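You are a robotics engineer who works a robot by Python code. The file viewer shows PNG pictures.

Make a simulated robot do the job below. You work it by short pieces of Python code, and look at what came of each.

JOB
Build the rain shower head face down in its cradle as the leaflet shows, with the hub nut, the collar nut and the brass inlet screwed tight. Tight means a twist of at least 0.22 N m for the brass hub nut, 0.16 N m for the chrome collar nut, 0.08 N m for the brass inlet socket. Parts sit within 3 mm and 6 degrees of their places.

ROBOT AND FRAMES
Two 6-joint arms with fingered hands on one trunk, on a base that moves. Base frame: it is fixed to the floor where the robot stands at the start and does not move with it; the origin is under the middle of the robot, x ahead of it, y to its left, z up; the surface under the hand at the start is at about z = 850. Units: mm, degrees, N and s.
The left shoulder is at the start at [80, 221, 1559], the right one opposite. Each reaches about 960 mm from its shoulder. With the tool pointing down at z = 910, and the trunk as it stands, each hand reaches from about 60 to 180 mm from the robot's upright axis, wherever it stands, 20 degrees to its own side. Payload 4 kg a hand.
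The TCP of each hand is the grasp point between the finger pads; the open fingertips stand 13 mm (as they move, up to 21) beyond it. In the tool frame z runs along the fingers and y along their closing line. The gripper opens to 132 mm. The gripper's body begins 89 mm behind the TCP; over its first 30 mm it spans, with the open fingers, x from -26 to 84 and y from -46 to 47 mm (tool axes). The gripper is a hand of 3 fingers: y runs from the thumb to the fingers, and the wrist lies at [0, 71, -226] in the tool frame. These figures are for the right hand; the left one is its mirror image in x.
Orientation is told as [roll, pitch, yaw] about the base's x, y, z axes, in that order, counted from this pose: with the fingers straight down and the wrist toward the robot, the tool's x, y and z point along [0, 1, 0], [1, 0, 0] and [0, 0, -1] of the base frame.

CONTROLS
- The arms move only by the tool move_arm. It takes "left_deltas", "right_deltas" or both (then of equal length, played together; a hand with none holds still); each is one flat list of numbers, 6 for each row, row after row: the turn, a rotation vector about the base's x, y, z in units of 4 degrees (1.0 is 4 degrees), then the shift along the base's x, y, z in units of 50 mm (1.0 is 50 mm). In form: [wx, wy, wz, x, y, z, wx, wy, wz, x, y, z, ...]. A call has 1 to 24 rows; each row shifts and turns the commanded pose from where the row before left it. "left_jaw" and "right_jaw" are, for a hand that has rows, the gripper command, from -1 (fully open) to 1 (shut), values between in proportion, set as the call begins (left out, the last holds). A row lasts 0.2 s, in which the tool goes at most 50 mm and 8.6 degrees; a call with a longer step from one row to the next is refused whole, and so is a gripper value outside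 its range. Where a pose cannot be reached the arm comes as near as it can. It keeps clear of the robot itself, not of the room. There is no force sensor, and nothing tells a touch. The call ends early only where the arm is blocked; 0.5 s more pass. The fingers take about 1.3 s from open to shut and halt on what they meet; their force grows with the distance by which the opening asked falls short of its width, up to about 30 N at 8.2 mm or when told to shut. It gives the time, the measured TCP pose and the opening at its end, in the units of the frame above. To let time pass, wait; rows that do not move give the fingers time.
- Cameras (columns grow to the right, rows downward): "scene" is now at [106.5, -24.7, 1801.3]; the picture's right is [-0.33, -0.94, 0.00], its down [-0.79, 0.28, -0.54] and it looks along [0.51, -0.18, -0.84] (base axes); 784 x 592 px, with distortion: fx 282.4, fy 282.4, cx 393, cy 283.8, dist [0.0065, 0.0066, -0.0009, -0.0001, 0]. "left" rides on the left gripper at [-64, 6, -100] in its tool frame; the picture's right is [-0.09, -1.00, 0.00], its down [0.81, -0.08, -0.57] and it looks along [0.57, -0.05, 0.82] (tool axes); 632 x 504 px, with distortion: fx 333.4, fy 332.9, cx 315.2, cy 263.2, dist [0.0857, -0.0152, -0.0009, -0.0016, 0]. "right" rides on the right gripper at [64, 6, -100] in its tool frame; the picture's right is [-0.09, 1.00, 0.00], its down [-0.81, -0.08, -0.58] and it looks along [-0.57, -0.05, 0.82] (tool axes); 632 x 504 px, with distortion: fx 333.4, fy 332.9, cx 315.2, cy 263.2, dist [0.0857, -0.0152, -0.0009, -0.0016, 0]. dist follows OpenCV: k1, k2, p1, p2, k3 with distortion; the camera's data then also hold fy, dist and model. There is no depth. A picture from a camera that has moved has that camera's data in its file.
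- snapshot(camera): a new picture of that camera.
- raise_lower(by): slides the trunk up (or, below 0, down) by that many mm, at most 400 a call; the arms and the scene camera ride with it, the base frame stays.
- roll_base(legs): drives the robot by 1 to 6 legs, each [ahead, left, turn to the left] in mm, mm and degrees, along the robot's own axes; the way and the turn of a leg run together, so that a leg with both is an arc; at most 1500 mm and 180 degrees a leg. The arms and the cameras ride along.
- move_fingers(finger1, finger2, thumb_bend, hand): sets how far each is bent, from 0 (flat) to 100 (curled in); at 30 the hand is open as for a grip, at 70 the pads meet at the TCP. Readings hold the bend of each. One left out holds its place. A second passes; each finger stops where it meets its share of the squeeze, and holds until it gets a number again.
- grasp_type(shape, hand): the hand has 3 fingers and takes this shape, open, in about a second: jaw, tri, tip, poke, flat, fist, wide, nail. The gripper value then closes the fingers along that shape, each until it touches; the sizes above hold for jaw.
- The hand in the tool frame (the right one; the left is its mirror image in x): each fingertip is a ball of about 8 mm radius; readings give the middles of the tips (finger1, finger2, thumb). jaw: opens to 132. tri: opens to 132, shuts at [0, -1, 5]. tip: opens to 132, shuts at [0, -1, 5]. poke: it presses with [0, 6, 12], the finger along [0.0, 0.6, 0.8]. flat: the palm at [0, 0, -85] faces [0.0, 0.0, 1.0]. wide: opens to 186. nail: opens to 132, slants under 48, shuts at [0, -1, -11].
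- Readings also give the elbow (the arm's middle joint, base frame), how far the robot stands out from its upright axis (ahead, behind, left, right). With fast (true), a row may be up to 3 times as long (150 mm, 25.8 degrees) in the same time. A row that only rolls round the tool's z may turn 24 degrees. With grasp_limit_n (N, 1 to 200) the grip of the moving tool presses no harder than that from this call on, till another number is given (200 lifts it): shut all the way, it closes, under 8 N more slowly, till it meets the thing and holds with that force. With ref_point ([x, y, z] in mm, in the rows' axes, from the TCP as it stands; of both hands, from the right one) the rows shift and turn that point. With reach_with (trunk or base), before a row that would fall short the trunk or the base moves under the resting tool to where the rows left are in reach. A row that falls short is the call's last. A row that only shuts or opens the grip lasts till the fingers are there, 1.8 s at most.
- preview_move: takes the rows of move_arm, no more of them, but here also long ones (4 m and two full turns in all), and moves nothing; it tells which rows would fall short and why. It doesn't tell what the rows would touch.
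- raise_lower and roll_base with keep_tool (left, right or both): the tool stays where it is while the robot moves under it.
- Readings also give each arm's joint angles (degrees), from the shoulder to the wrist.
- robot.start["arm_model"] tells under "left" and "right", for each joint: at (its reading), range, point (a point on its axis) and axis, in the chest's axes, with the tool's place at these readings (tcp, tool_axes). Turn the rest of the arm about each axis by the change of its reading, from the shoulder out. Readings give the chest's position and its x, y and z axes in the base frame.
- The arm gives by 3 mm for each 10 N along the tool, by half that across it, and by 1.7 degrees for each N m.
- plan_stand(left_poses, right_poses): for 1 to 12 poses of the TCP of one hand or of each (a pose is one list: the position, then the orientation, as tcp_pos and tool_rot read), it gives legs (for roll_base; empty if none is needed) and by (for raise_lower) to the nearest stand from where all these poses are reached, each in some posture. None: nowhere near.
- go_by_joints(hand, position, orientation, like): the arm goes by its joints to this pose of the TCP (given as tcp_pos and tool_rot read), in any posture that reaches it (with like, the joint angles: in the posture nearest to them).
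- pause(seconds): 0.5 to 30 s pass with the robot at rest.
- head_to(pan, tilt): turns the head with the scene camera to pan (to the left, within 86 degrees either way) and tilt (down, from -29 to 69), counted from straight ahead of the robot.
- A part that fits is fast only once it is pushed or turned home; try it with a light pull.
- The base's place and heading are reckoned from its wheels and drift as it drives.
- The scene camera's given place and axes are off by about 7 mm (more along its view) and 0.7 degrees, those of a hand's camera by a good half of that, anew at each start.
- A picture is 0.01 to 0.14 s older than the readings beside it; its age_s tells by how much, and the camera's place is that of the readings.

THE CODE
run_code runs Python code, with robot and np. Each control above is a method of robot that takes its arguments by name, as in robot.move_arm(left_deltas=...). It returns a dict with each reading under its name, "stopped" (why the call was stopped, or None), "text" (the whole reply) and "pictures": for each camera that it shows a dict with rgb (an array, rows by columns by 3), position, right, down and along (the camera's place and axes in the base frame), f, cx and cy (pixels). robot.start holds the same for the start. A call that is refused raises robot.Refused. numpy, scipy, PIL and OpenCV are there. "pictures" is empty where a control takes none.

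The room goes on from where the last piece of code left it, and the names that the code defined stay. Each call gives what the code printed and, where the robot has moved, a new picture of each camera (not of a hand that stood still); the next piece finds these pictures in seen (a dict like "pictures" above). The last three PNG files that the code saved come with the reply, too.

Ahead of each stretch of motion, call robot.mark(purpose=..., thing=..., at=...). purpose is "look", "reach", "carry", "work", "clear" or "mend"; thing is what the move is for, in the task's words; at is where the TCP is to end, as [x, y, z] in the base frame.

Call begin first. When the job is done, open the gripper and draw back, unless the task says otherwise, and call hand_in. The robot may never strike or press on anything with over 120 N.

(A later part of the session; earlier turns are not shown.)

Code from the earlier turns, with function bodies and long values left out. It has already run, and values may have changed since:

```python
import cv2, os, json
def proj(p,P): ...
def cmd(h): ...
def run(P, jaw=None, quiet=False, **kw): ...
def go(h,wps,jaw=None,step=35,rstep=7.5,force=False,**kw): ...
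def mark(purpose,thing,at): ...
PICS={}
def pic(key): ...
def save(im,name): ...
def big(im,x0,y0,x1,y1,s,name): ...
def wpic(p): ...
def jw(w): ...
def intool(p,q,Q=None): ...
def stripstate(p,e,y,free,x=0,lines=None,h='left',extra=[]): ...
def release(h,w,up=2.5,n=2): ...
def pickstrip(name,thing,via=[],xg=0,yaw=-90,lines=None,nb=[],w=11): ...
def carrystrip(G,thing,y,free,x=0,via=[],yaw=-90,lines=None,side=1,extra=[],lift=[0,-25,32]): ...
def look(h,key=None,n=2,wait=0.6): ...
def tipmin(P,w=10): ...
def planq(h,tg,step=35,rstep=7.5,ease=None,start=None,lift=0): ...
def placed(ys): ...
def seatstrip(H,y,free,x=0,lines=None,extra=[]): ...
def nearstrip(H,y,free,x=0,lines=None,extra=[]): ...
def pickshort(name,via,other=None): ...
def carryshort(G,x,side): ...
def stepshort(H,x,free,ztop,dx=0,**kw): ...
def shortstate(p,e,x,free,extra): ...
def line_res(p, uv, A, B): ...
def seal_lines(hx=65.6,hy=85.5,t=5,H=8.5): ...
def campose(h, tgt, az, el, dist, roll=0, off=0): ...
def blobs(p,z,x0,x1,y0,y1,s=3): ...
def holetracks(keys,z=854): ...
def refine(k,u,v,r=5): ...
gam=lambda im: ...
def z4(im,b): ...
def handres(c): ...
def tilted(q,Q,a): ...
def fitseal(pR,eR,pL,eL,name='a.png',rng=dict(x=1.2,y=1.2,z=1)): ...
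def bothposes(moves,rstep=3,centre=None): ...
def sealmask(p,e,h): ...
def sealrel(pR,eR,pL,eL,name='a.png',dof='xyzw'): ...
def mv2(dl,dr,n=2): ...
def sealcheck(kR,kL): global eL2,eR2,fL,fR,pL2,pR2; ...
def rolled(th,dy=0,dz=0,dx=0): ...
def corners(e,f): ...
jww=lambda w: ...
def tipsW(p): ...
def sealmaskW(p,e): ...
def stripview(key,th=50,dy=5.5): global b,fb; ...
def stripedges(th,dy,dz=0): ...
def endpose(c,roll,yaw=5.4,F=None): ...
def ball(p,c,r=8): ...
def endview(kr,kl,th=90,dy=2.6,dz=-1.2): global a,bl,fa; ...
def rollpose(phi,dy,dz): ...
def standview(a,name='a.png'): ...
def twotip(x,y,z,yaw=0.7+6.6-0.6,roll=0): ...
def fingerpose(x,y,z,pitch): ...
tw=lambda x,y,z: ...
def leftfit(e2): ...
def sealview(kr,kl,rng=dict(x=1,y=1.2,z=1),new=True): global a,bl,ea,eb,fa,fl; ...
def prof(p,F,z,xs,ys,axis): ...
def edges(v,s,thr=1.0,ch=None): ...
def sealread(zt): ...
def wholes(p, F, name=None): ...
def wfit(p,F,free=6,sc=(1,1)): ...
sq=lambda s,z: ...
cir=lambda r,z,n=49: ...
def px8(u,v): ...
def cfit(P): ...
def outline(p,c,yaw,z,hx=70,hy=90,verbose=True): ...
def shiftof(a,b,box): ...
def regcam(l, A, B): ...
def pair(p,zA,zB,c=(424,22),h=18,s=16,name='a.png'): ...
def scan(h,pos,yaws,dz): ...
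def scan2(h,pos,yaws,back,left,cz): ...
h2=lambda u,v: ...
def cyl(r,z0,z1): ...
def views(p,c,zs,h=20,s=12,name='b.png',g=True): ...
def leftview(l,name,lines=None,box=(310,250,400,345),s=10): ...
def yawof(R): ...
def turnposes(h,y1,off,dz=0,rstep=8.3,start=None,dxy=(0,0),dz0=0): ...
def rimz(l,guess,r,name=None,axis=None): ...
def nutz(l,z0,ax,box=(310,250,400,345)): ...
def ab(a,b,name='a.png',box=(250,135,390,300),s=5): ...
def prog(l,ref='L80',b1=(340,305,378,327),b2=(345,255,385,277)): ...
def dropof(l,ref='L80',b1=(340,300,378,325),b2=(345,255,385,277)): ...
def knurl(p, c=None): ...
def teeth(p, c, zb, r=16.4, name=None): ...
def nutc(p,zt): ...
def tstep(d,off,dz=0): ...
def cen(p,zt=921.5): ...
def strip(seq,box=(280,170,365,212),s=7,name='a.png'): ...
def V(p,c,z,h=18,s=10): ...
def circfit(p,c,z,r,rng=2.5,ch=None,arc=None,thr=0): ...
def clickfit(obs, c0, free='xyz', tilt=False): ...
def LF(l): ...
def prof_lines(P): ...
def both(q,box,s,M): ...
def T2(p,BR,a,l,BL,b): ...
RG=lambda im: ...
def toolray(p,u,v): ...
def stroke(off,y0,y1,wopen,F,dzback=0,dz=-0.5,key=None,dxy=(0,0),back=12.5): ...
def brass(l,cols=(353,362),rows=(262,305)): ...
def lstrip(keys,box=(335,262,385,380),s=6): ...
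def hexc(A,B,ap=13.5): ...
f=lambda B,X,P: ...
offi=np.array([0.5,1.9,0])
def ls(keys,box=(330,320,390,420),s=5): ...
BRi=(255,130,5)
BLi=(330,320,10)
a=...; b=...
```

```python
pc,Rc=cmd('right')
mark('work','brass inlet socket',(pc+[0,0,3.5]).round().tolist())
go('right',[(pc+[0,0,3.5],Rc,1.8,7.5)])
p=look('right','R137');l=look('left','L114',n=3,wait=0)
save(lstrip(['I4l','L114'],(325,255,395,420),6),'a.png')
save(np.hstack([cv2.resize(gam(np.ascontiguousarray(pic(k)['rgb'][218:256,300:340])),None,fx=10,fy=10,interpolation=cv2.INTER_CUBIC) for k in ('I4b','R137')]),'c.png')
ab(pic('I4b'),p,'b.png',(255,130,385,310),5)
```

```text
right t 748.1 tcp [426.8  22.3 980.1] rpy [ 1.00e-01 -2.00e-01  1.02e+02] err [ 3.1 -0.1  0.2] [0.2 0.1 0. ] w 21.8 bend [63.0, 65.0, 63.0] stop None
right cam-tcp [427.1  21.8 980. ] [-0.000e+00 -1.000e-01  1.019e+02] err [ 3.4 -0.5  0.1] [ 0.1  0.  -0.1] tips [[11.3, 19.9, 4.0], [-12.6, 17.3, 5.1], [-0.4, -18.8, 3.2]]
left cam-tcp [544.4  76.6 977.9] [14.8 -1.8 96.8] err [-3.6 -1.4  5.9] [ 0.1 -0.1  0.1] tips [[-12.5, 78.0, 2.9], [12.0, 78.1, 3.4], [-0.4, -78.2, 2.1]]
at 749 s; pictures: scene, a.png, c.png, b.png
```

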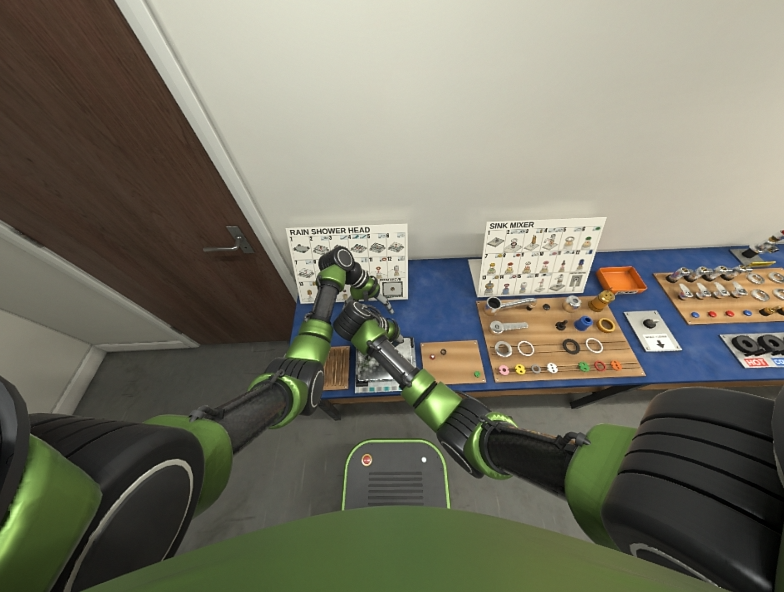

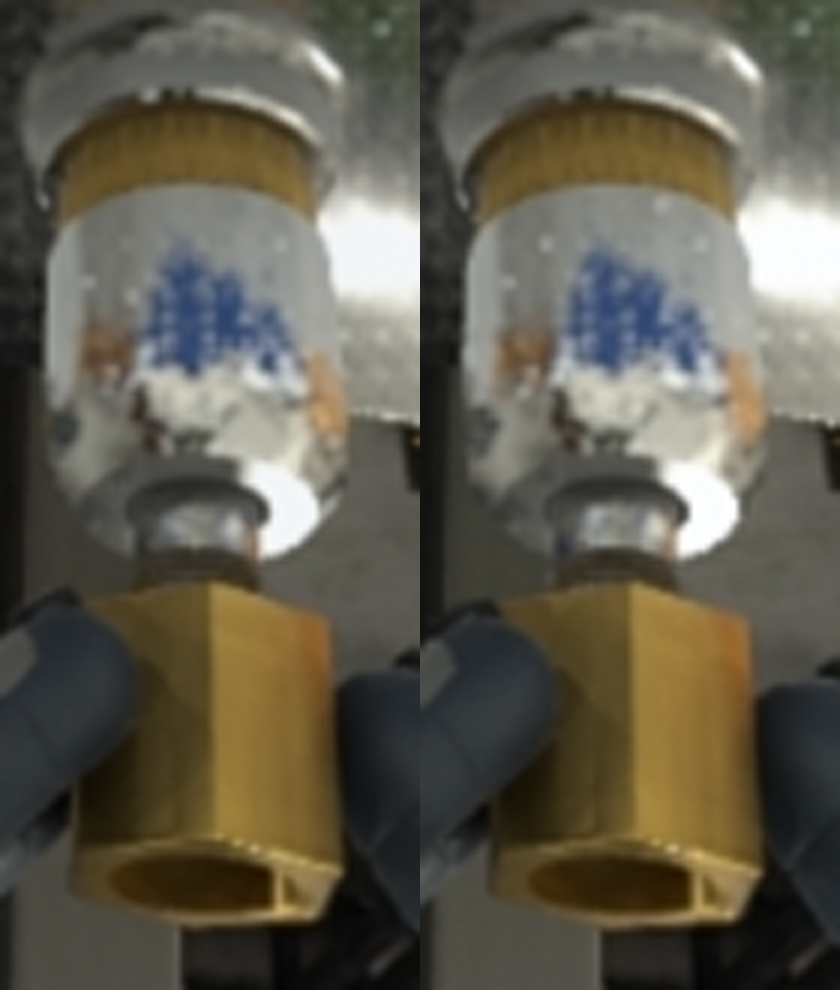

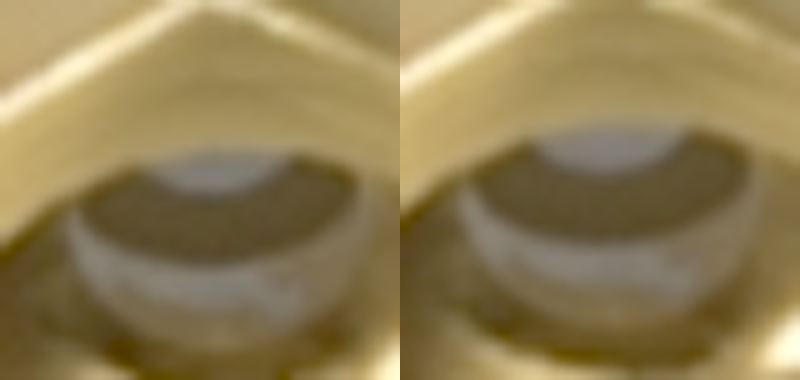

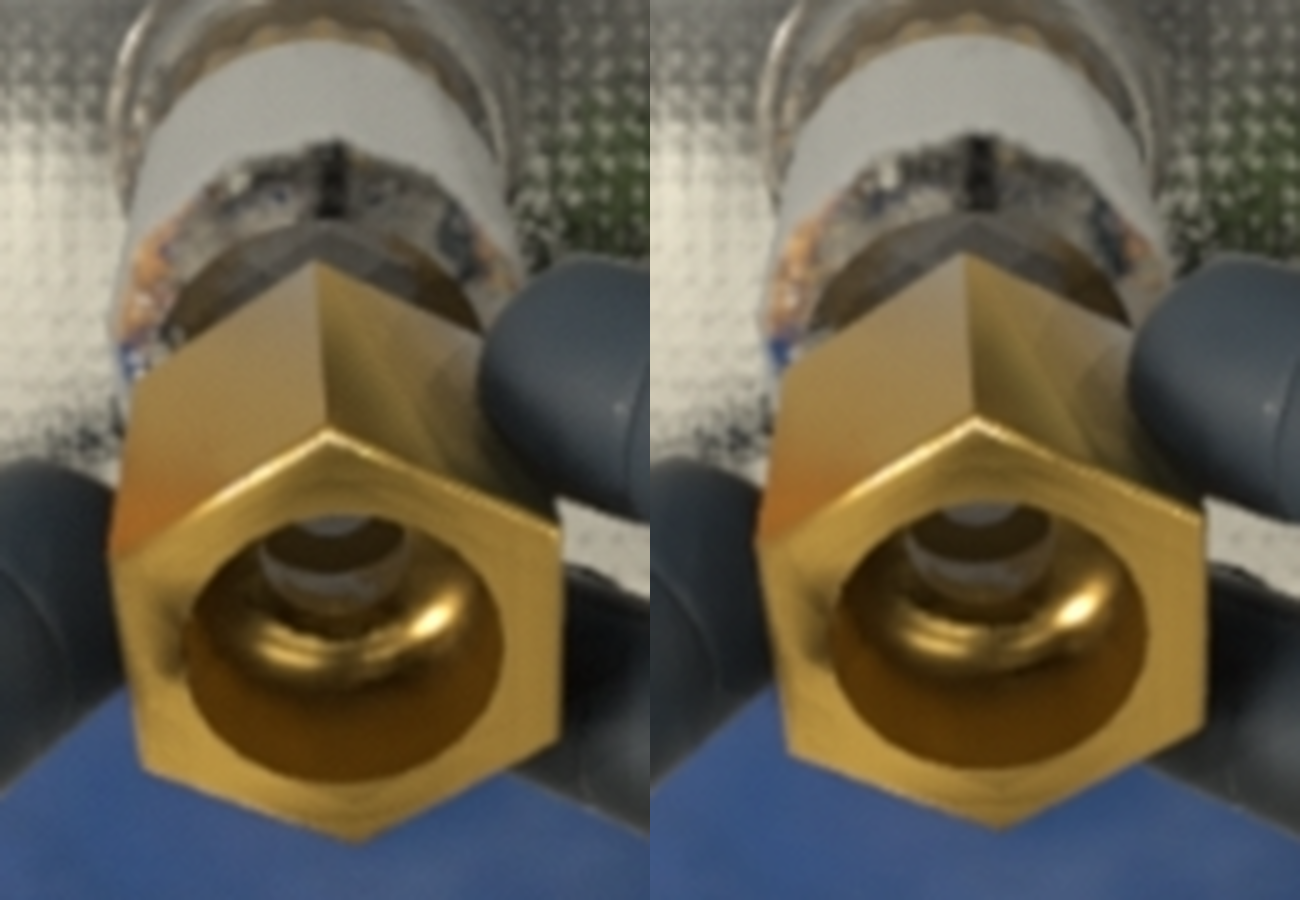

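```python
pc,Rc=cmd('right')
mark('work','brass inlet socket',(pc+[0,0,2.5]).round().tolist())
go('right',[(pc+[0,0,2.5],Rc,1.3,7.5)])
p=look('right','R138');l=look('left','L115',n=3,wait=0)
save(lstrip(['I4l','L114','L115'],(325,255,395,420),6),'a.png')
save(np.hstack([cv2.resize(gam(np.ascontiguousarray(pic(k)['rgb'][218:256,300:340])),None,fx=10,fy=10,interpolation=cv2.INTER_CUBIC) for k in ('I4b','R137','R138')]),'c.png')
ab(pic('R137'),p,'b.png',(255,130,385,310),5)
```

```text
right t 749.3 tcp [425.9  24.1 981.2] rpy [  0.   -0.2 102. ] err [ 2.2  1.8 -1.2] [0.2 0.  0. ] w 21.3 bend [63.0, 65.0, 63.0] stop None
right cam-tcp [425.3  22.8 980.9] [ 0.00e+00 -1.00e-01  1.02e+02] err [ 1.6  0.4 -1.5] [0.1 0.  0. ] tips [[11.3, 19.9, 4.0], [-12.6, 17.3, 5.1], [-0.4, -18.8, 3.2]]
left cam-tcp [544.5  76.7 977.9] [14.8 -1.8 96.8] err [-3.5 -1.3  5.9] [ 0.1 -0.1  0.1] tips [[-12.5, 78.0, 2.9], [12.0, 78.1, 3.4], [-0.4, -78.2, 2.1]]
at 750 s; pictures: scene, a.png, c.png, b.png
```

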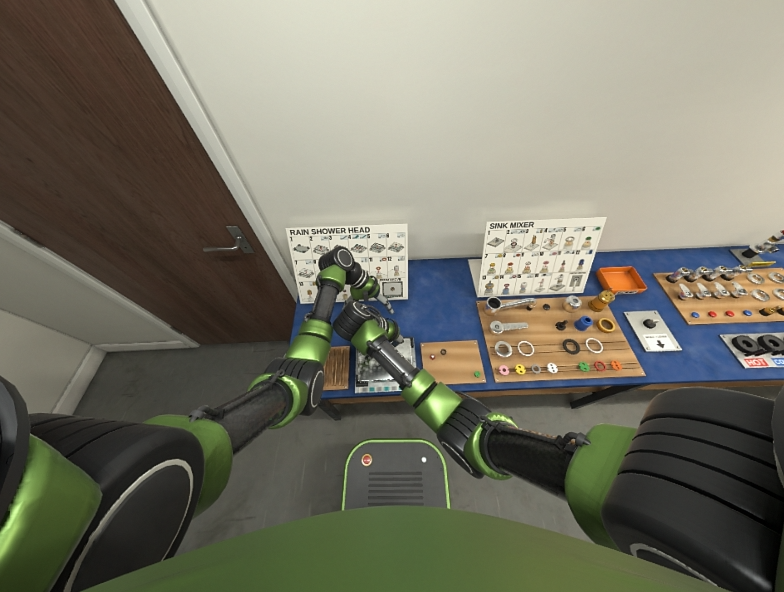

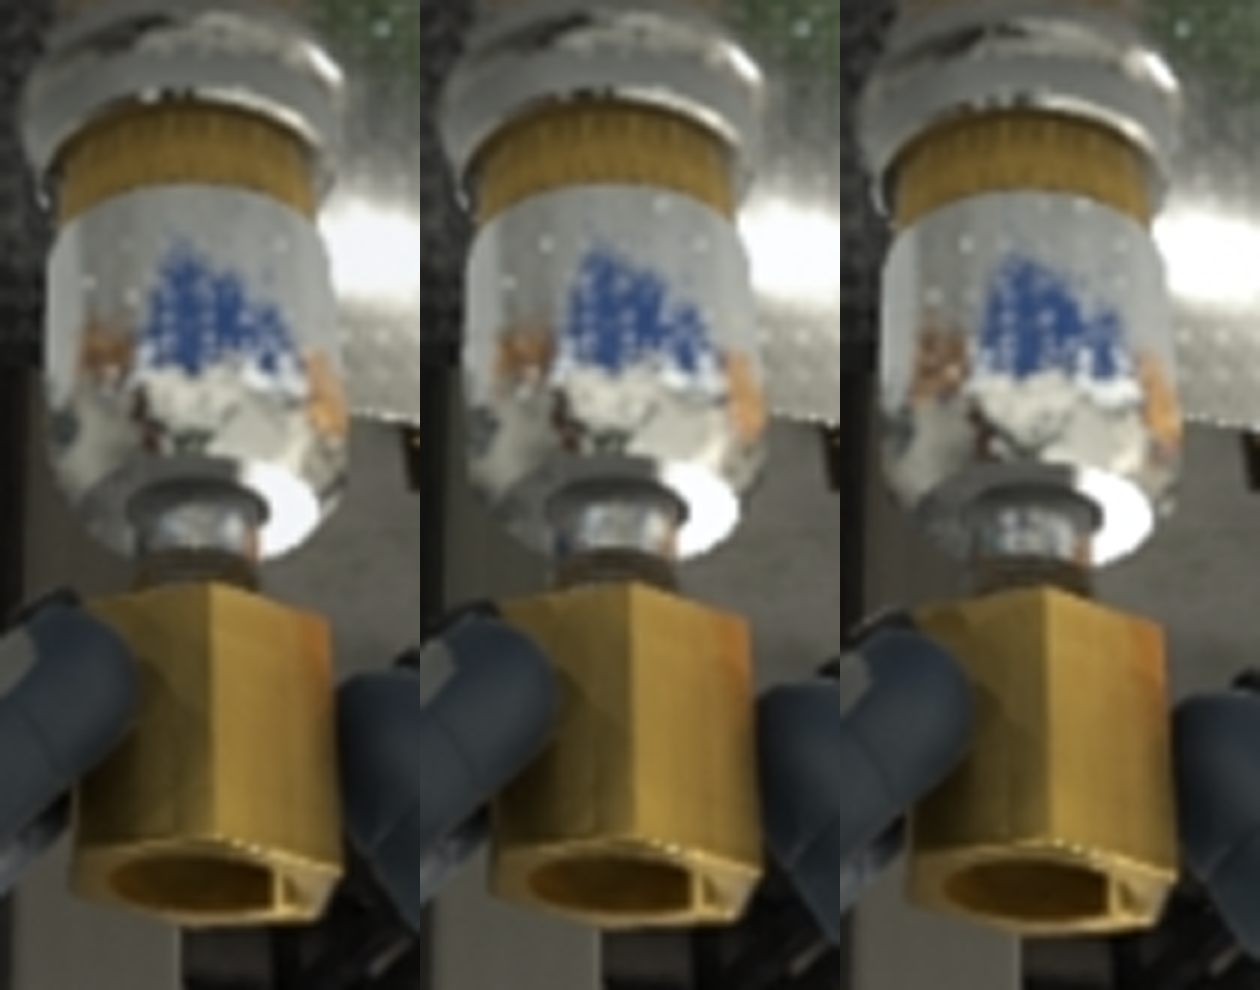

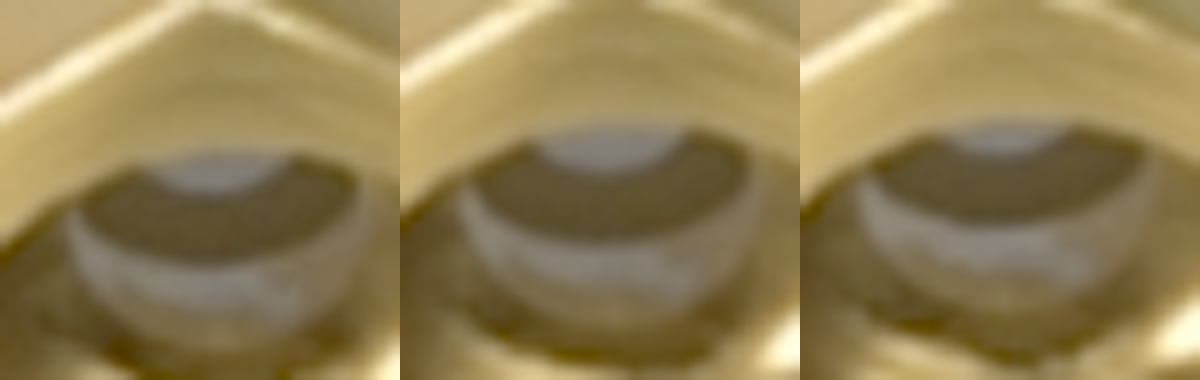

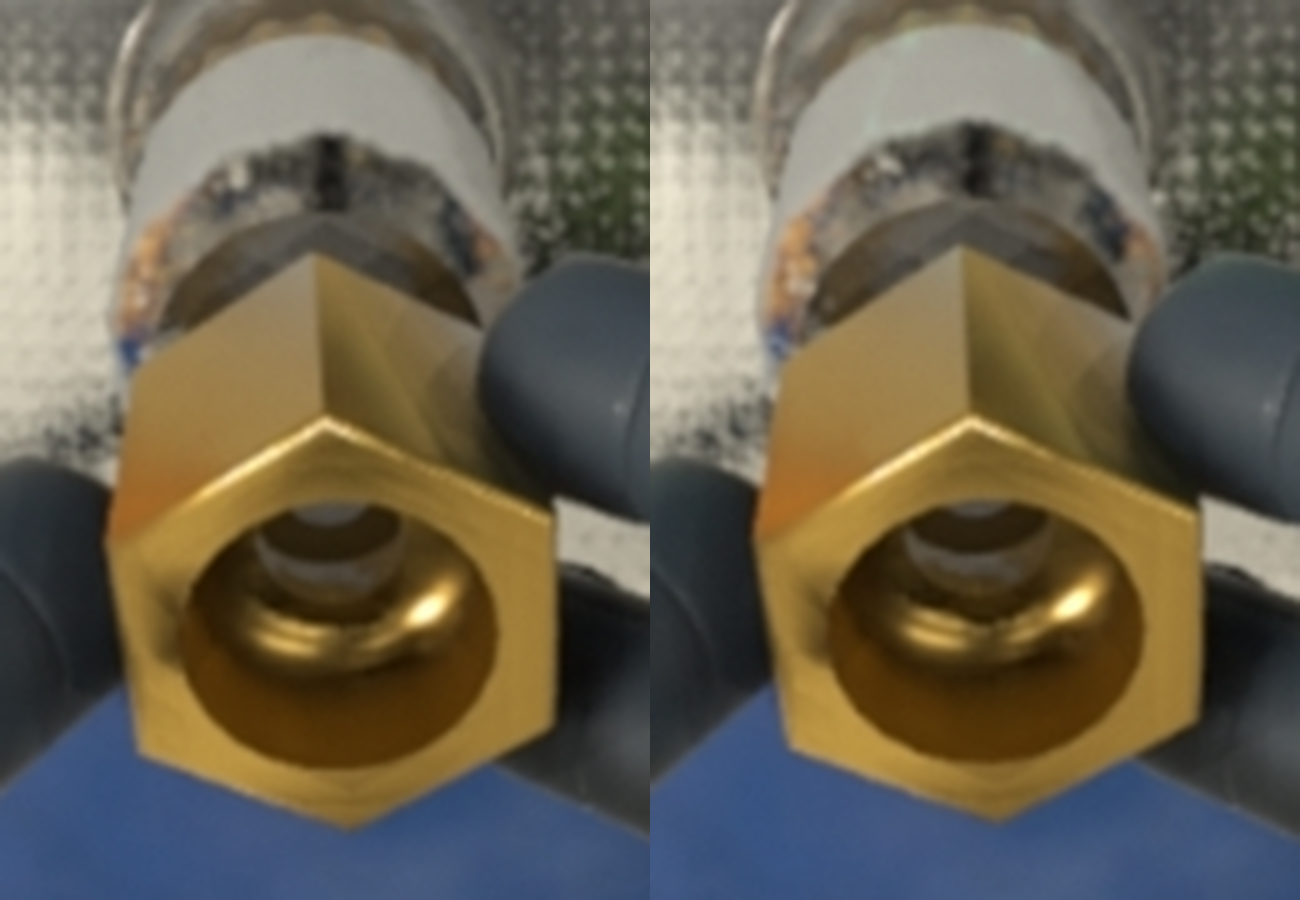

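```python
pc,Rc=cmd('right')
mark('work','brass inlet socket',(pc+[0,0,-4]).round().tolist())
go('right',[(pc+[0,0,-4],Rc,2,7.5)])
print([k for k in PICS][:60])
import os
print(sorted(os.listdir('.'))[:80])
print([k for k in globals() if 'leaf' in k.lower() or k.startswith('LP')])
```

```text
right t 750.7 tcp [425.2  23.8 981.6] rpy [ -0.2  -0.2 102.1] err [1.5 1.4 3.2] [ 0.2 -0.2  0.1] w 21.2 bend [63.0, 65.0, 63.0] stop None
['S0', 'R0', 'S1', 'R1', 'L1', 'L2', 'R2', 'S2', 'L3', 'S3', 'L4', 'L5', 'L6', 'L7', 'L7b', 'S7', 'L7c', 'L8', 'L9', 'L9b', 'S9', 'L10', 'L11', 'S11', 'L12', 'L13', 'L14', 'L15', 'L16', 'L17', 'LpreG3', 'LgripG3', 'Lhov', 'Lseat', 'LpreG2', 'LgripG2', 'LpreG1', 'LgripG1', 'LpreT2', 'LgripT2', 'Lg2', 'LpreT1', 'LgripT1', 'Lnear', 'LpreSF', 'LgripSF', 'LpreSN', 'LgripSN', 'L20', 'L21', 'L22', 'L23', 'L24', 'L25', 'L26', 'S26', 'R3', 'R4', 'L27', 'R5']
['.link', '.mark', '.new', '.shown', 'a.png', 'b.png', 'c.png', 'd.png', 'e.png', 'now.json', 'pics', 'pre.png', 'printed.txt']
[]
at 751 s; pictures: scene
```

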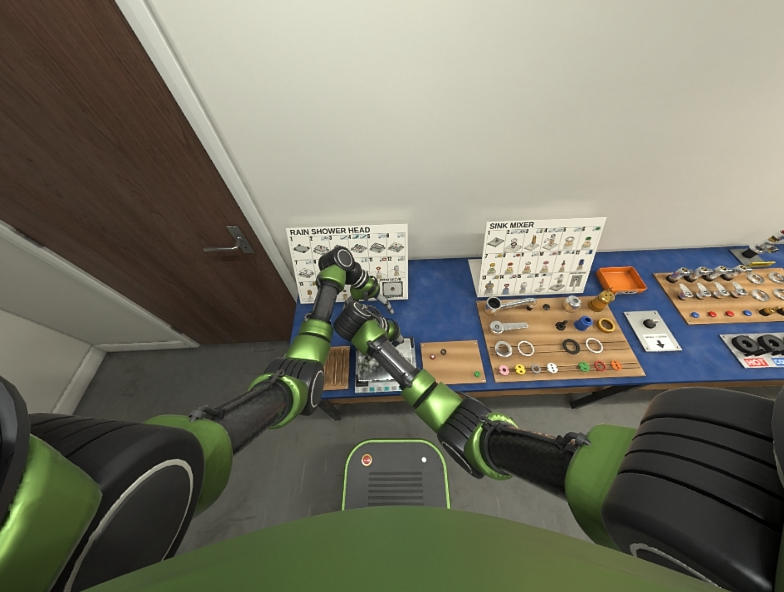

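```python
out=[]
X=np.array([[700,130,930.],[700,0,930.]])
for k in PICS:
    try:
        p=pic(k);u=proj(p,X);d=np.linalg.norm(X[0]-p['position']) if 'position' in p else None
        al=np.array(p['along']);v=X[0]-np.array(p['position'])
        if al@v>0 and 0<u[0][0]<632 and 0<u[0][1]<504 and k[0]!='S': out.append((round(d),k,u.round().tolist()))
    except Exception as e: err=e
print(sorted(out)[:40])
print(pic('L1').keys())
save(np.vstack([np.hstack([pic(k)['rgb'] for k in r]) for r in (('R0','R1'),('L1','L2'))]),'a.png')
```

```text
[(272, 'L4', [[85.0, 407.0], [-169.0, 400.0]]), (298, 'L2', [[344.0, 120.0], [180.0, 106.0]]), (374, 'R102', [[273.0, 503.0], [119.0, 472.0]]), (374, 'R103', [[272.0, 501.0], [118.0, 471.0]]), (374, 'R104', [[271.0, 502.0], [116.0, 471.0]]), (376, 'R101', [[270.0, 492.0], [119.0, 461.0]]), (376, 'R113', [[270.0, 497.0], [118.0, 466.0]]), (379, 'R112', [[270.0, 488.0], [121.0, 456.0]]), (380, 'R100', [[274.0, 485.0], [127.0, 453.0]]), (381, 'I4b', [[399.0, 479.0], [257.0, 472.0]]), (381, 'R136', [[379.0, 477.0], [238.0, 466.0]]), (381, 'R137', [[399.0, 477.0], [257.0, 470.0]]), (382, 'I3b', [[398.0, 477.0], [257.0, 469.0]]), (383, 'R138', [[397.0, 477.0], [255.0, 470.0]]), (384, 'I2b', [[396.0, 474.0], [256.0, 468.0]]), (399, 'L3', [[317.0, 425.0], [197.0, 435.0]]), (629, 'L1', [[98.0, 236.0], [-26.0, 199.0]]), (649, 'R1', [[434.0, 453.0], [378.0, 434.0]])]
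dict_keys(['position', 'right', 'down', 'along', 'f', 'cx', 'cy', 'fy', 'dist', 'model', 'age_s', 'rgb', 'cam', 'tool'])
at 751 s; pictures: a.png
```

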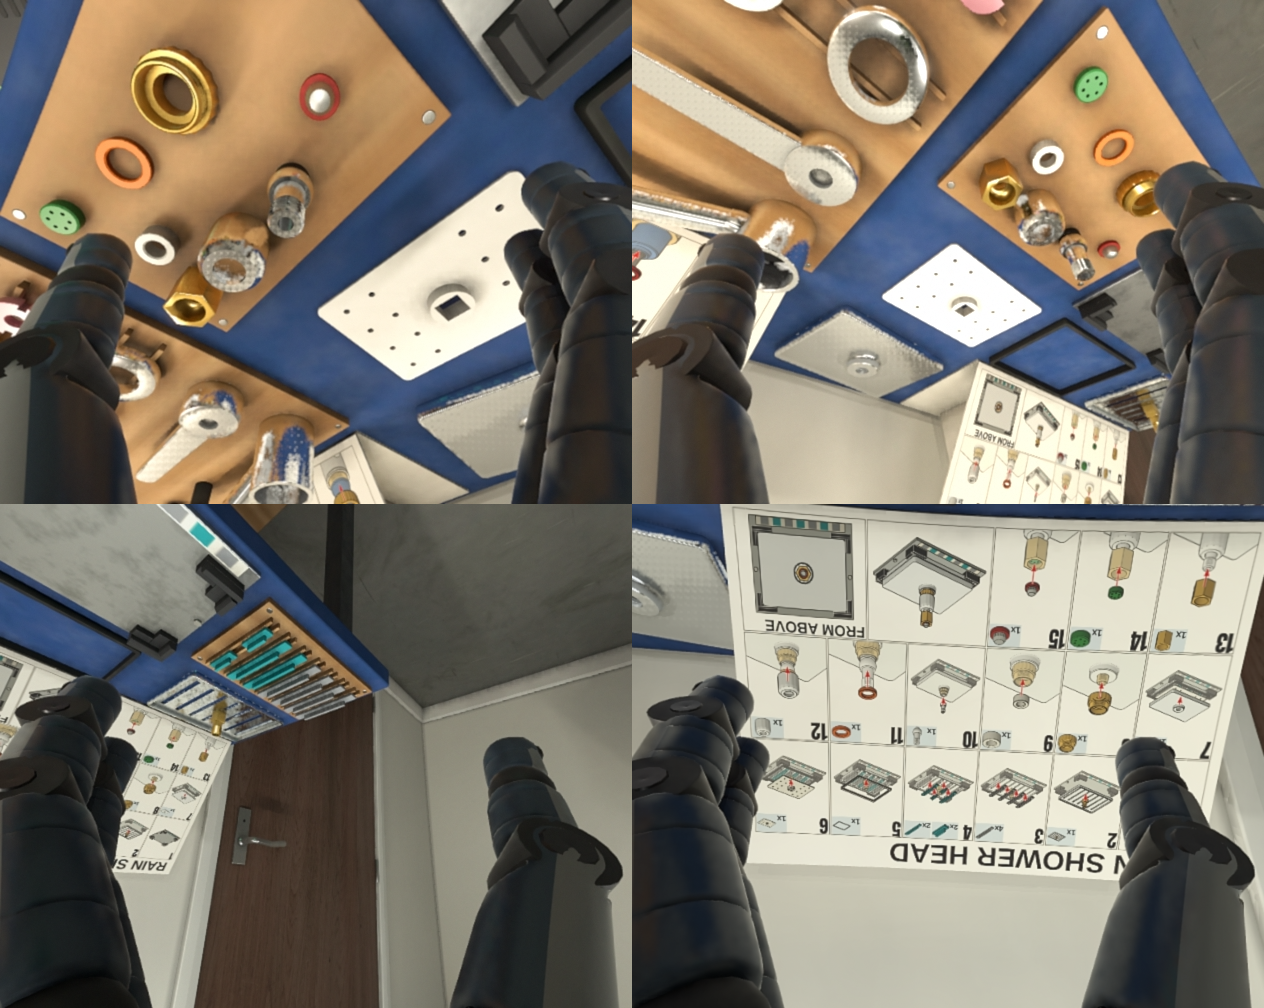

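```python
im=pic('L2')['rgb'][::-1,::-1]
big(im,0,250,280,504,5,'a.png');big(im,250,250,530,504,5,'b.png')
print([k for k in PICS][60:])
```

```text
['R6', 'L28', 'R7', 'L29', 'R8', 'L30', 'R9', 'L31', 'R10', 'L32', 'R11', 'L33', 'R12', 'L34', 'tmp', 'tmpl', 'R13', 'L35', 'R14', 'L36', 'R15', 'L37', 'R16', 'L38', 'R17', 'L39', 'R18', 'L40', 'R19', 'R20', 'R21', 'L41', 'R22', 'L42', 'L43', 'L44', 'R23', 'R24', 'L45', 'R25', 'L46', 'R26', 'L47', 'R27', 'L48', 'R28', 'L49', 'R29', 'L50', 'R30', 'R31', 'L51', 'R32', 'L52', 'R33', 'L53', 'R34', 'L54', 'R35', 'L55', 'R36', 'L56', 'R37', 'R38', 'R39', 'R40', 'L57', 'R41', 'L58', 'R42', 'L59', 'R43', 'R44', 'L60', 'R45', 'L61', 'R46', 'L62', 'R47', 'L63', 'R48', 'L64', 'R49', 'L65', 'R50', 'L66', 'R51', 'R52', 'R53', 'R54', 'R55', 'R56', 'L67', 'R57', 'R58', 'L68', 'R59', 'L69', 'R60', 'L70', 'R61', 'R62', 'R63', 'R64', 'R65', 'R66', 'R67', 'R68', 'R69', 'L71', 'R70', 'L72', 'R71', 'R72', 'L73', 'R73', 'L74', 'R74', 'L75', 'R75', 'L76', 'R76', 'R77', 'R78', 'R79', 'R80', 'L77', 'R81', 'L78', 'R82', 'L79', 'R83', 'L80', 'N2a', 'N2b', 'N2l', 'N3a', 'N3b', 'N3l', 'N4a', 'N4b', 'N4l', 'N5a', 'N5b', 'N5l', 'N6a', 'N6b', 'N6l', 'N7a', 'N7b', 'N7l', 'N8a', 'N8b', 'N8l', 'N9a', 'N9b', 'N9l', 'N10a', 'N10b', 'N10l', 'N11a', 'N11b', 'N11l', 'N12a', 'N12b', 'N12l', 'N13a', 'N13b', 'N13l', 'N14a', 'L81', 'L82', 'R84', 'L83', 'R85', 'R86', 'R87', 'R88', 'R89', 'L84', 'R90', 'L85', 'R91', 'L86', 'R92', 'L87', 'R93', 'L88', 'R94', 'L89', 'R95', 'L90', 'R96', 'R97', 'R98', 'R99', 'L91', 'R100', 'L92', 'R101', 'L93', 'R102', 'L94', 'R103', 'L95', 'R104', 'L96', 'R105', 'R106', 'R107', 'R108', 'R109', 'R110', 'R111', 'R112', 'L97', 'R113', 'L98', 'R114', 'L99', 'R115', 'L100', 'R116', 'R117', 'R118', 'R119', 'R120', 'R121', 'L101', 'R122', 'L102',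 'R123', 'L103', 'R124', 'L104', 'R125', 'L105', 'R126', 'L106', 'R127', 'L107', 'C2a', 'C2b', 'C2l', 'C3a', 'C3b', 'C3l', 'C4a', 'C4b', 'C4l', 'C5a', 'C5b', 'C5l', 'C6a', 'C6b', 'C6l', 'C7a', 'C7b', 'C7l', 'C8a', 'C8b', 'C8l', 'C9a', 'C9b', 'C9l', 'C10a', 'C10b', 'C10l', 'C11a', 'C11b', 'C11l', 'C12a', 'C12b', 'C12l', 'C13a', 'C13b', 'C13l', 'C14a', 'C14b', 'C14l', 'R128', 'R129', 'L108', 'R130', 'R131', 'R132', 'L109', 'R133', 'L110', 'R134', 'L111', 'R135', 'L112', 'R136', 'L113', 'I2a', 'I2b', 'I2l', 'I3a', 'I3b', 'I3l', 'I4a', 'I4b', 'I4l', 'R137', 'L114', 'R138', 'L115']
at 751 s; pictures: a.png, b.png
```

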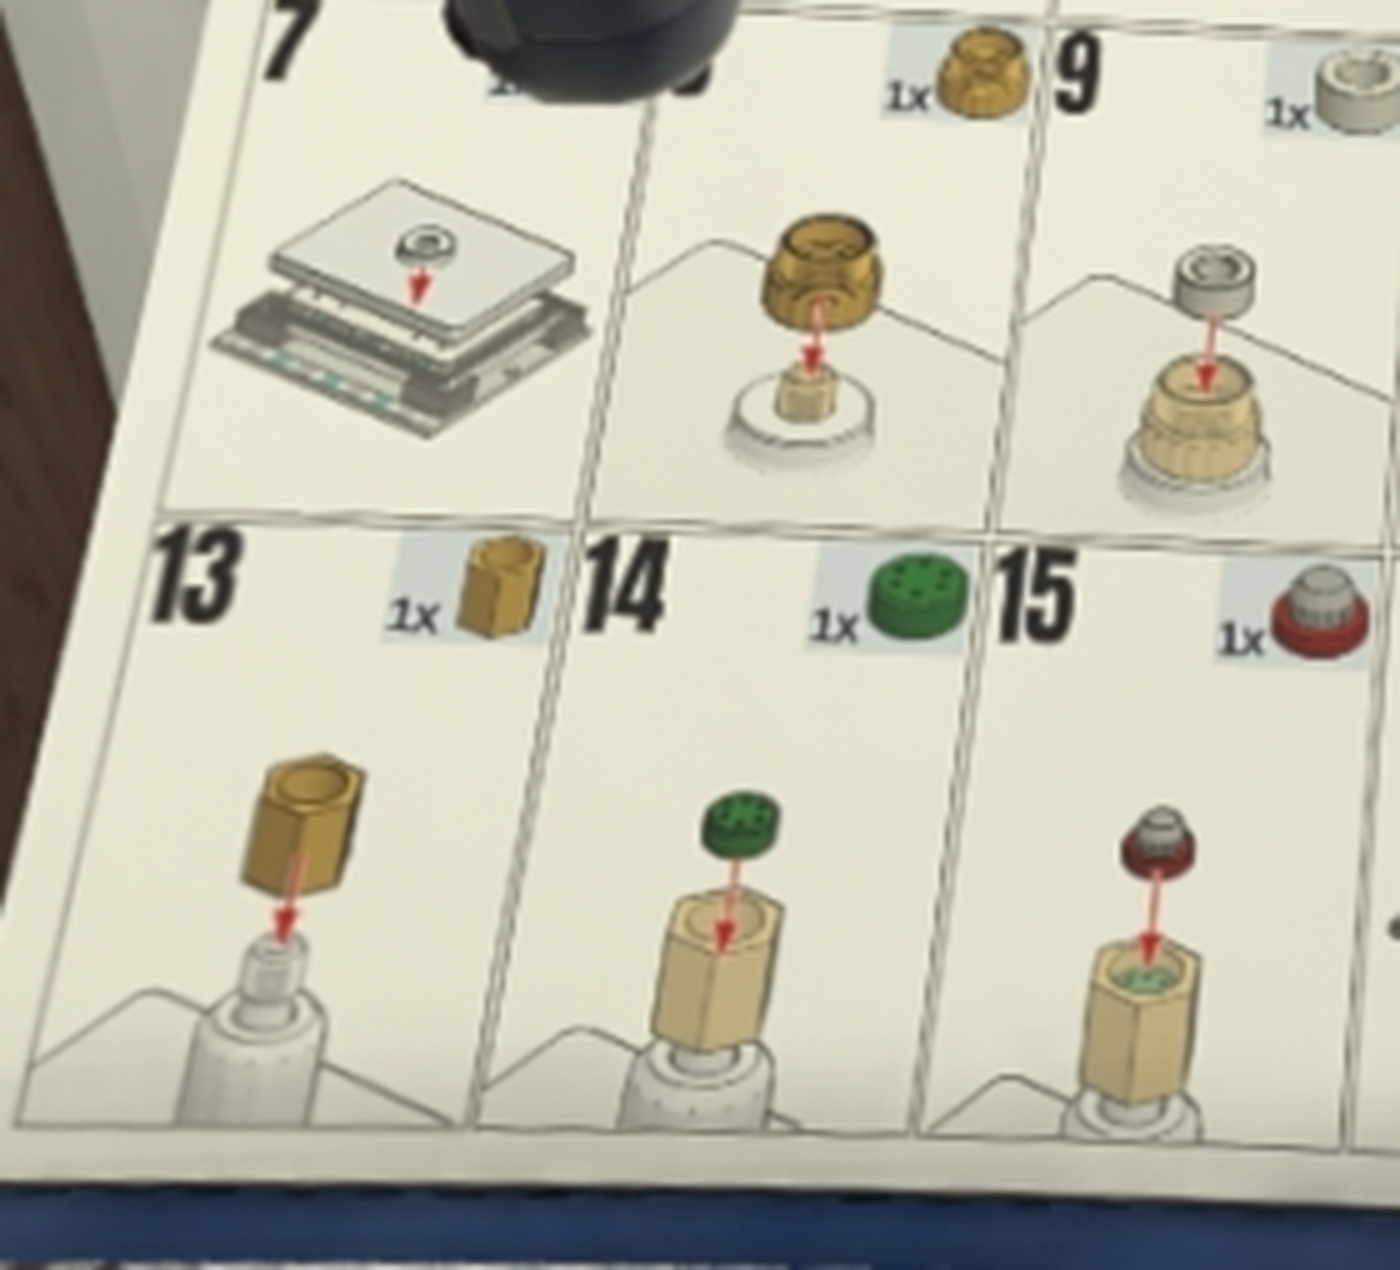

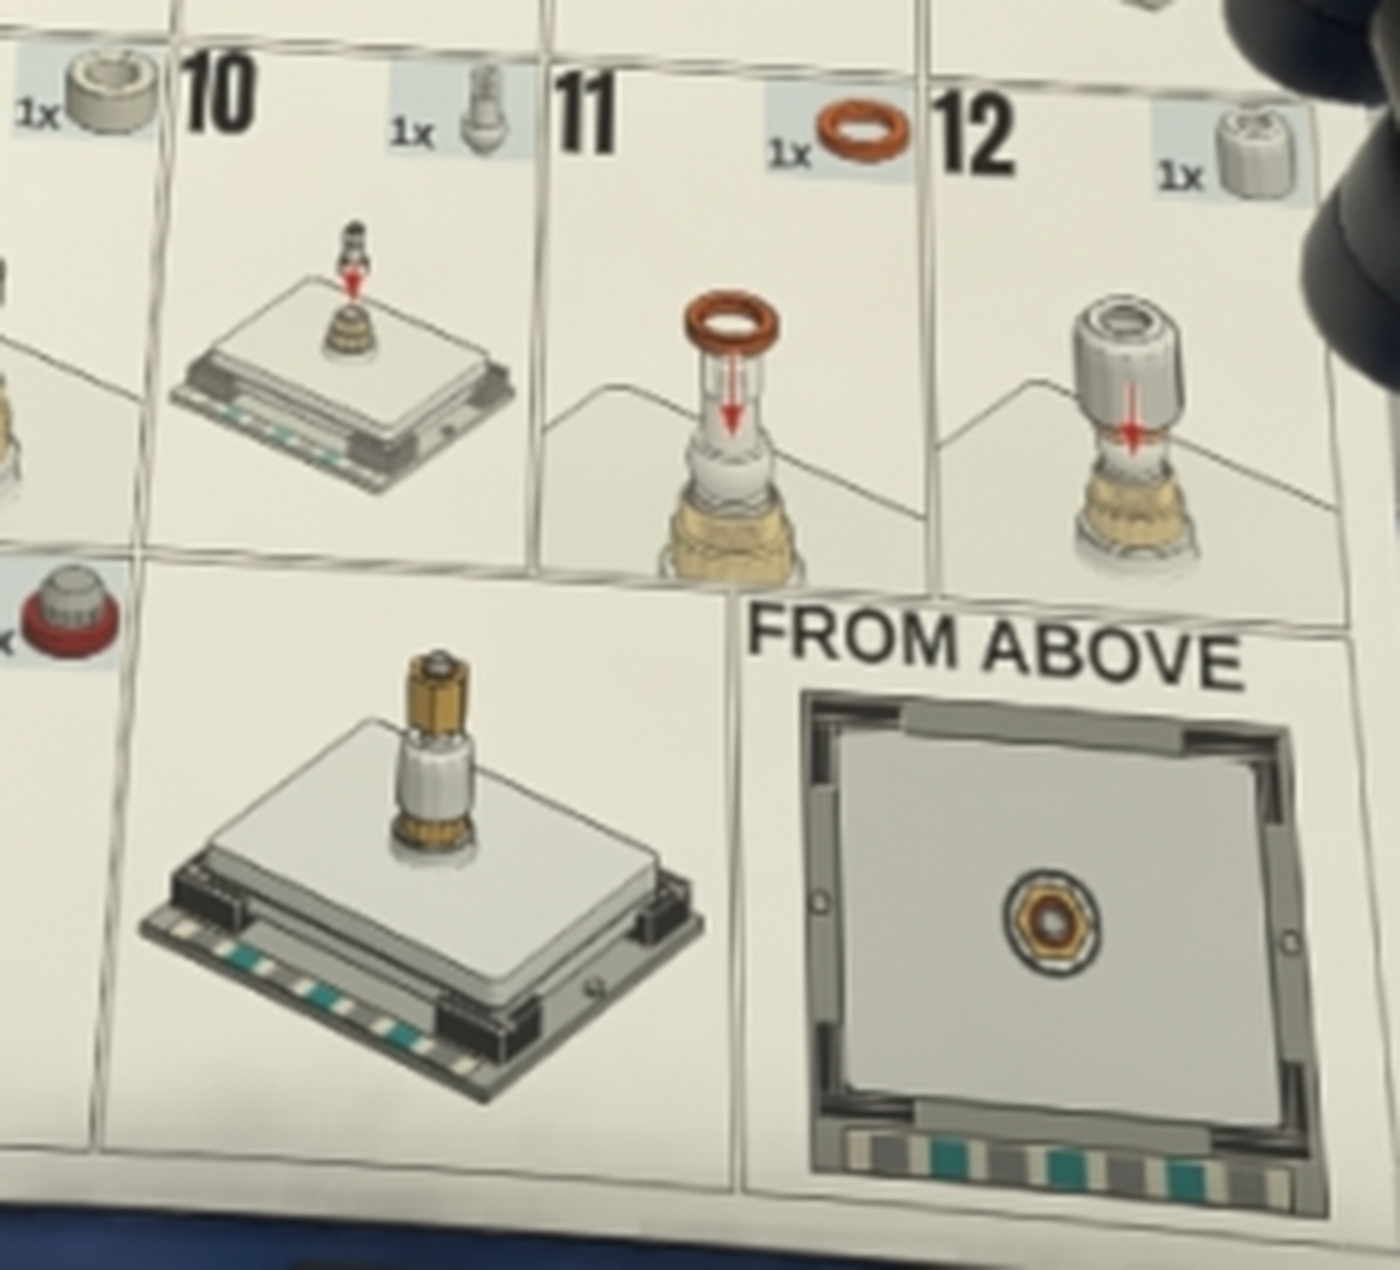

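```python
def crop(k,box,s): return cv2.resize(np.ascontiguousarray(pic(k)['rgb'][box[1]:box[3],box[0]:box[2]]),None,fx=s,fy=s,interpolation=cv2.INTER_LANCZOS4)
save(np.vstack([np.hstack([crop(k,(290,245,365,345),6) for k in r]) for r in (('C12a','C12b','C13a'),('C13b','C14a','C14b'))]),'a.png')
save(np.vstack([np.hstack([crop(k,(343,335,375,375),11) for k in r]) for r in (('L101','L108','L109','L110'),('L112','L113','I2l','I3l'),('I4l','L114','L115','L111'))]),'b.png')
```

```text
at 751 s; pictures: a.png, b.png
```

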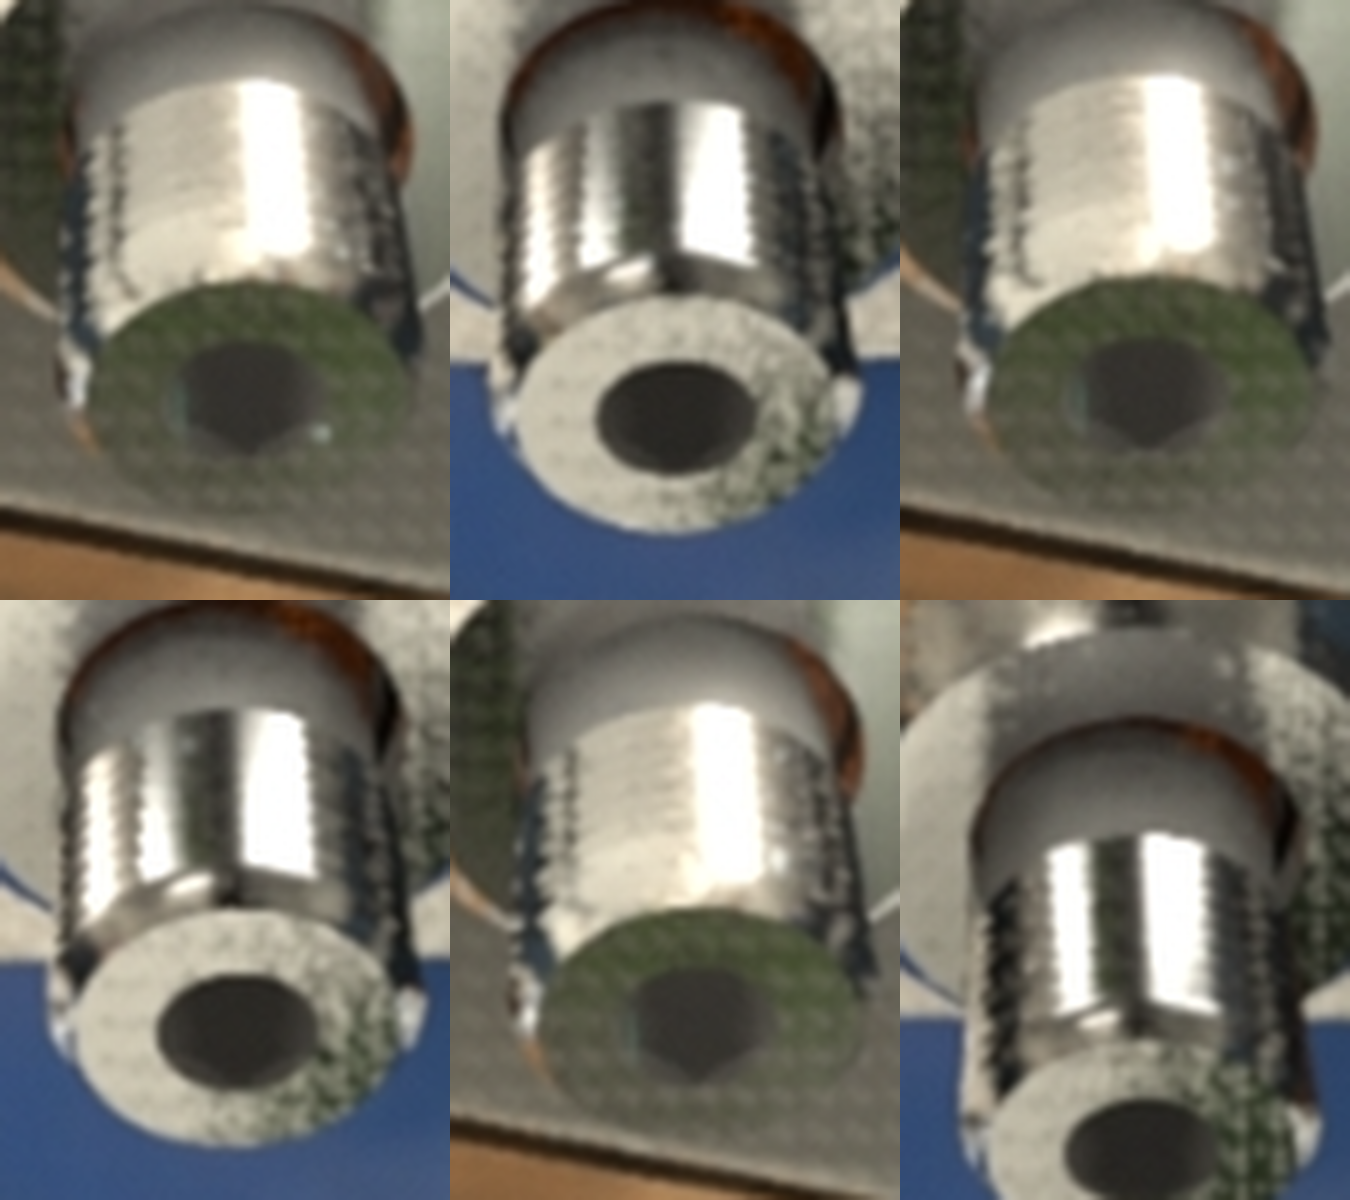

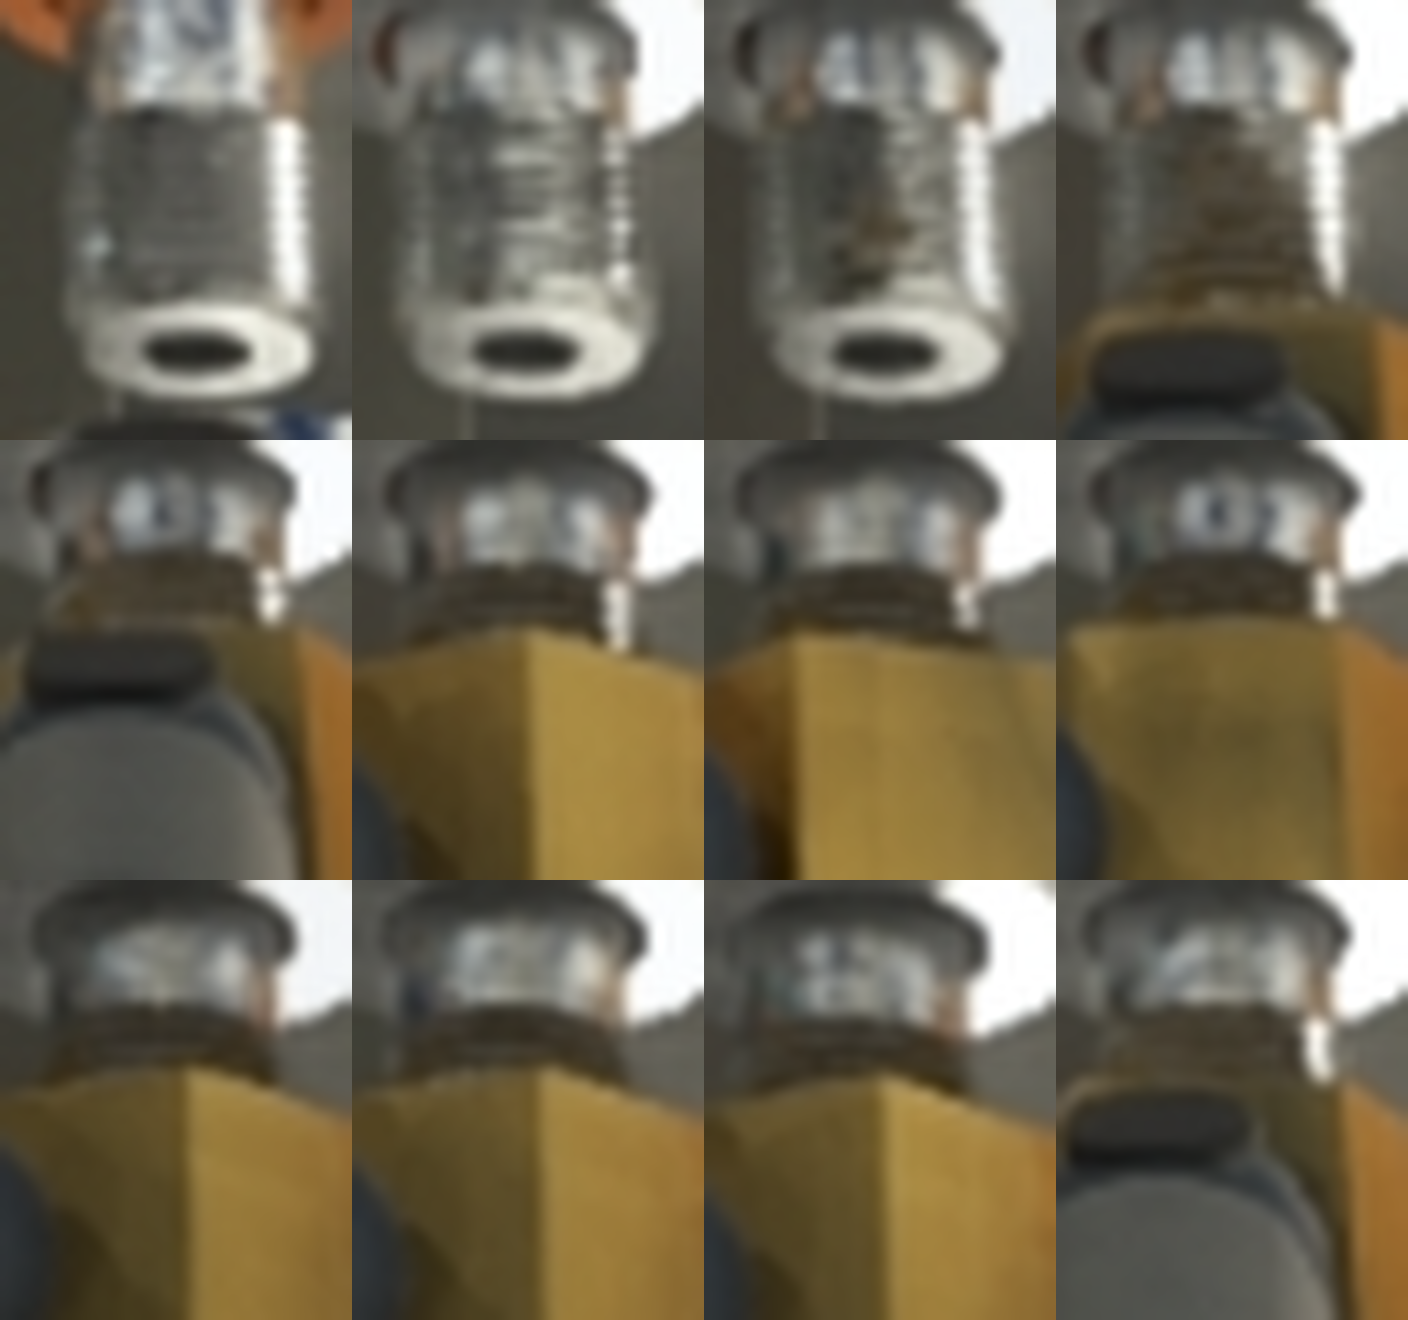

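```python
p=look('right','tmp',n=1,wait=0)
pc,Rc=cmd('right')
mark('work','brass inlet socket',[426,22,975])
run({'right':[(pc,Rc)]},{'right':jw(42)},quiet=True)
l0=look('left','L116',n=3,wait=0)
P=turnposes('right',204,offi,dz=2.0,rstep=8.3);run({'right':P},quiet=True)
a0=look('right','I5o',n=2,wait=0)
pc,Rc=cmd('right')
run({'right':[(pc,Rc)]},{'right':1},quiet=True,grasp_limit_n=30)
a=look('right','I5a',n=1,wait=0)
P=[(pc+[0,0,-4],Rc),(pc+[0,0,-8],Rc)];P+=turnposes('right',102,offi,dz=-0.4,start=P[-1]);run({'right':P})
b=look('right','I5b',n=2,wait=0);l=look('left','I5l',n=3,wait=0)
save(ls(['I4l','L116','I5l'],s=7),'a.png')
save(np.hstack([cv2.resize(gam(np.ascontiguousarray(pic(k)['rgb'][210:270,300:340])),None,fx=8,fy=8,interpolation=cv2.INTER_CUBIC) for k in ('I4b','I5o','I5a','I5b')]),'c.png')
ab(a,b,'b.png',(255,130,385,310),5)
```

```text
right cam-tcp [426.7  21.8 980.5] [-1.000e-01 -2.000e-01  1.019e+02] err [ 3.  -0.6  2.1] [ 0.2 -0.1 -0.1] tips [[11.3, 19.9, 4.0], [-12.6, 17.3, 5.1], [-0.4, -18.8, 3.2]]
left cam-tcp [544.2  76.7 977.9] [14.8 -1.8 96.8] err [-3.8 -1.3  5.9] [ 0.1 -0.1  0.1] tips [[-12.5, 78.0, 2.9], [12.0, 78.1, 3.4], [-0.4, -78.2, 2.1]]
right cam-tcp [426.2  23.9 983.2] [-2.000e-01 -1.000e-01 -1.558e+02] err [ 1.9 -1.4  2.8] [0.2 0.2 0.2] tips [[12.2, 29.3, 5.9], [-11.8, 28.3, 4.8], [-0.1, -29.9, 4.0]]
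right cam-tcp [427.9  24.3 982. ] [-2.000e-01 -1.000e-01 -1.561e+02] err [ 3.6 -1.1  1.6] [ 0.2  0.1 -0.1] tips [[11.8, 19.4, 4.7], [-12.5, 20.3, 3.2], [0.1, -16.5, 2.8]]
right t 759.9 tcp [425.4  21.5 980.3] rpy [ -0.5  -0.2 102.2] err [ 1.7 -0.9  8.3] [ 0.3 -0.4  0.2] w 23.8 bend [63.0, 64.0, 64.0] stop None
right cam-tcp [427.2  21.9 980.1] [ -0.4  -0.2 102.1] err [ 3.5 -0.5  8.1] [ 0.3 -0.4  0.1] tips [[11.6, 20.3, 3.3], [-11.7, 18.3, 4.2], [0.0, -16.2, 3.0]]
left cam-tcp [544.2  76.6 978.7] [14.6 -1.8 96.7] err [-3.8 -1.4  6.7] [ 0.1 -0.3 -0.1] tips [[-12.5, 78.0, 2.9], [12.0, 78.1, 3.4], [-0.4, -78.2, 2.1]]
at 760 s; pictures: scene, a.png, c.png, b.png
```

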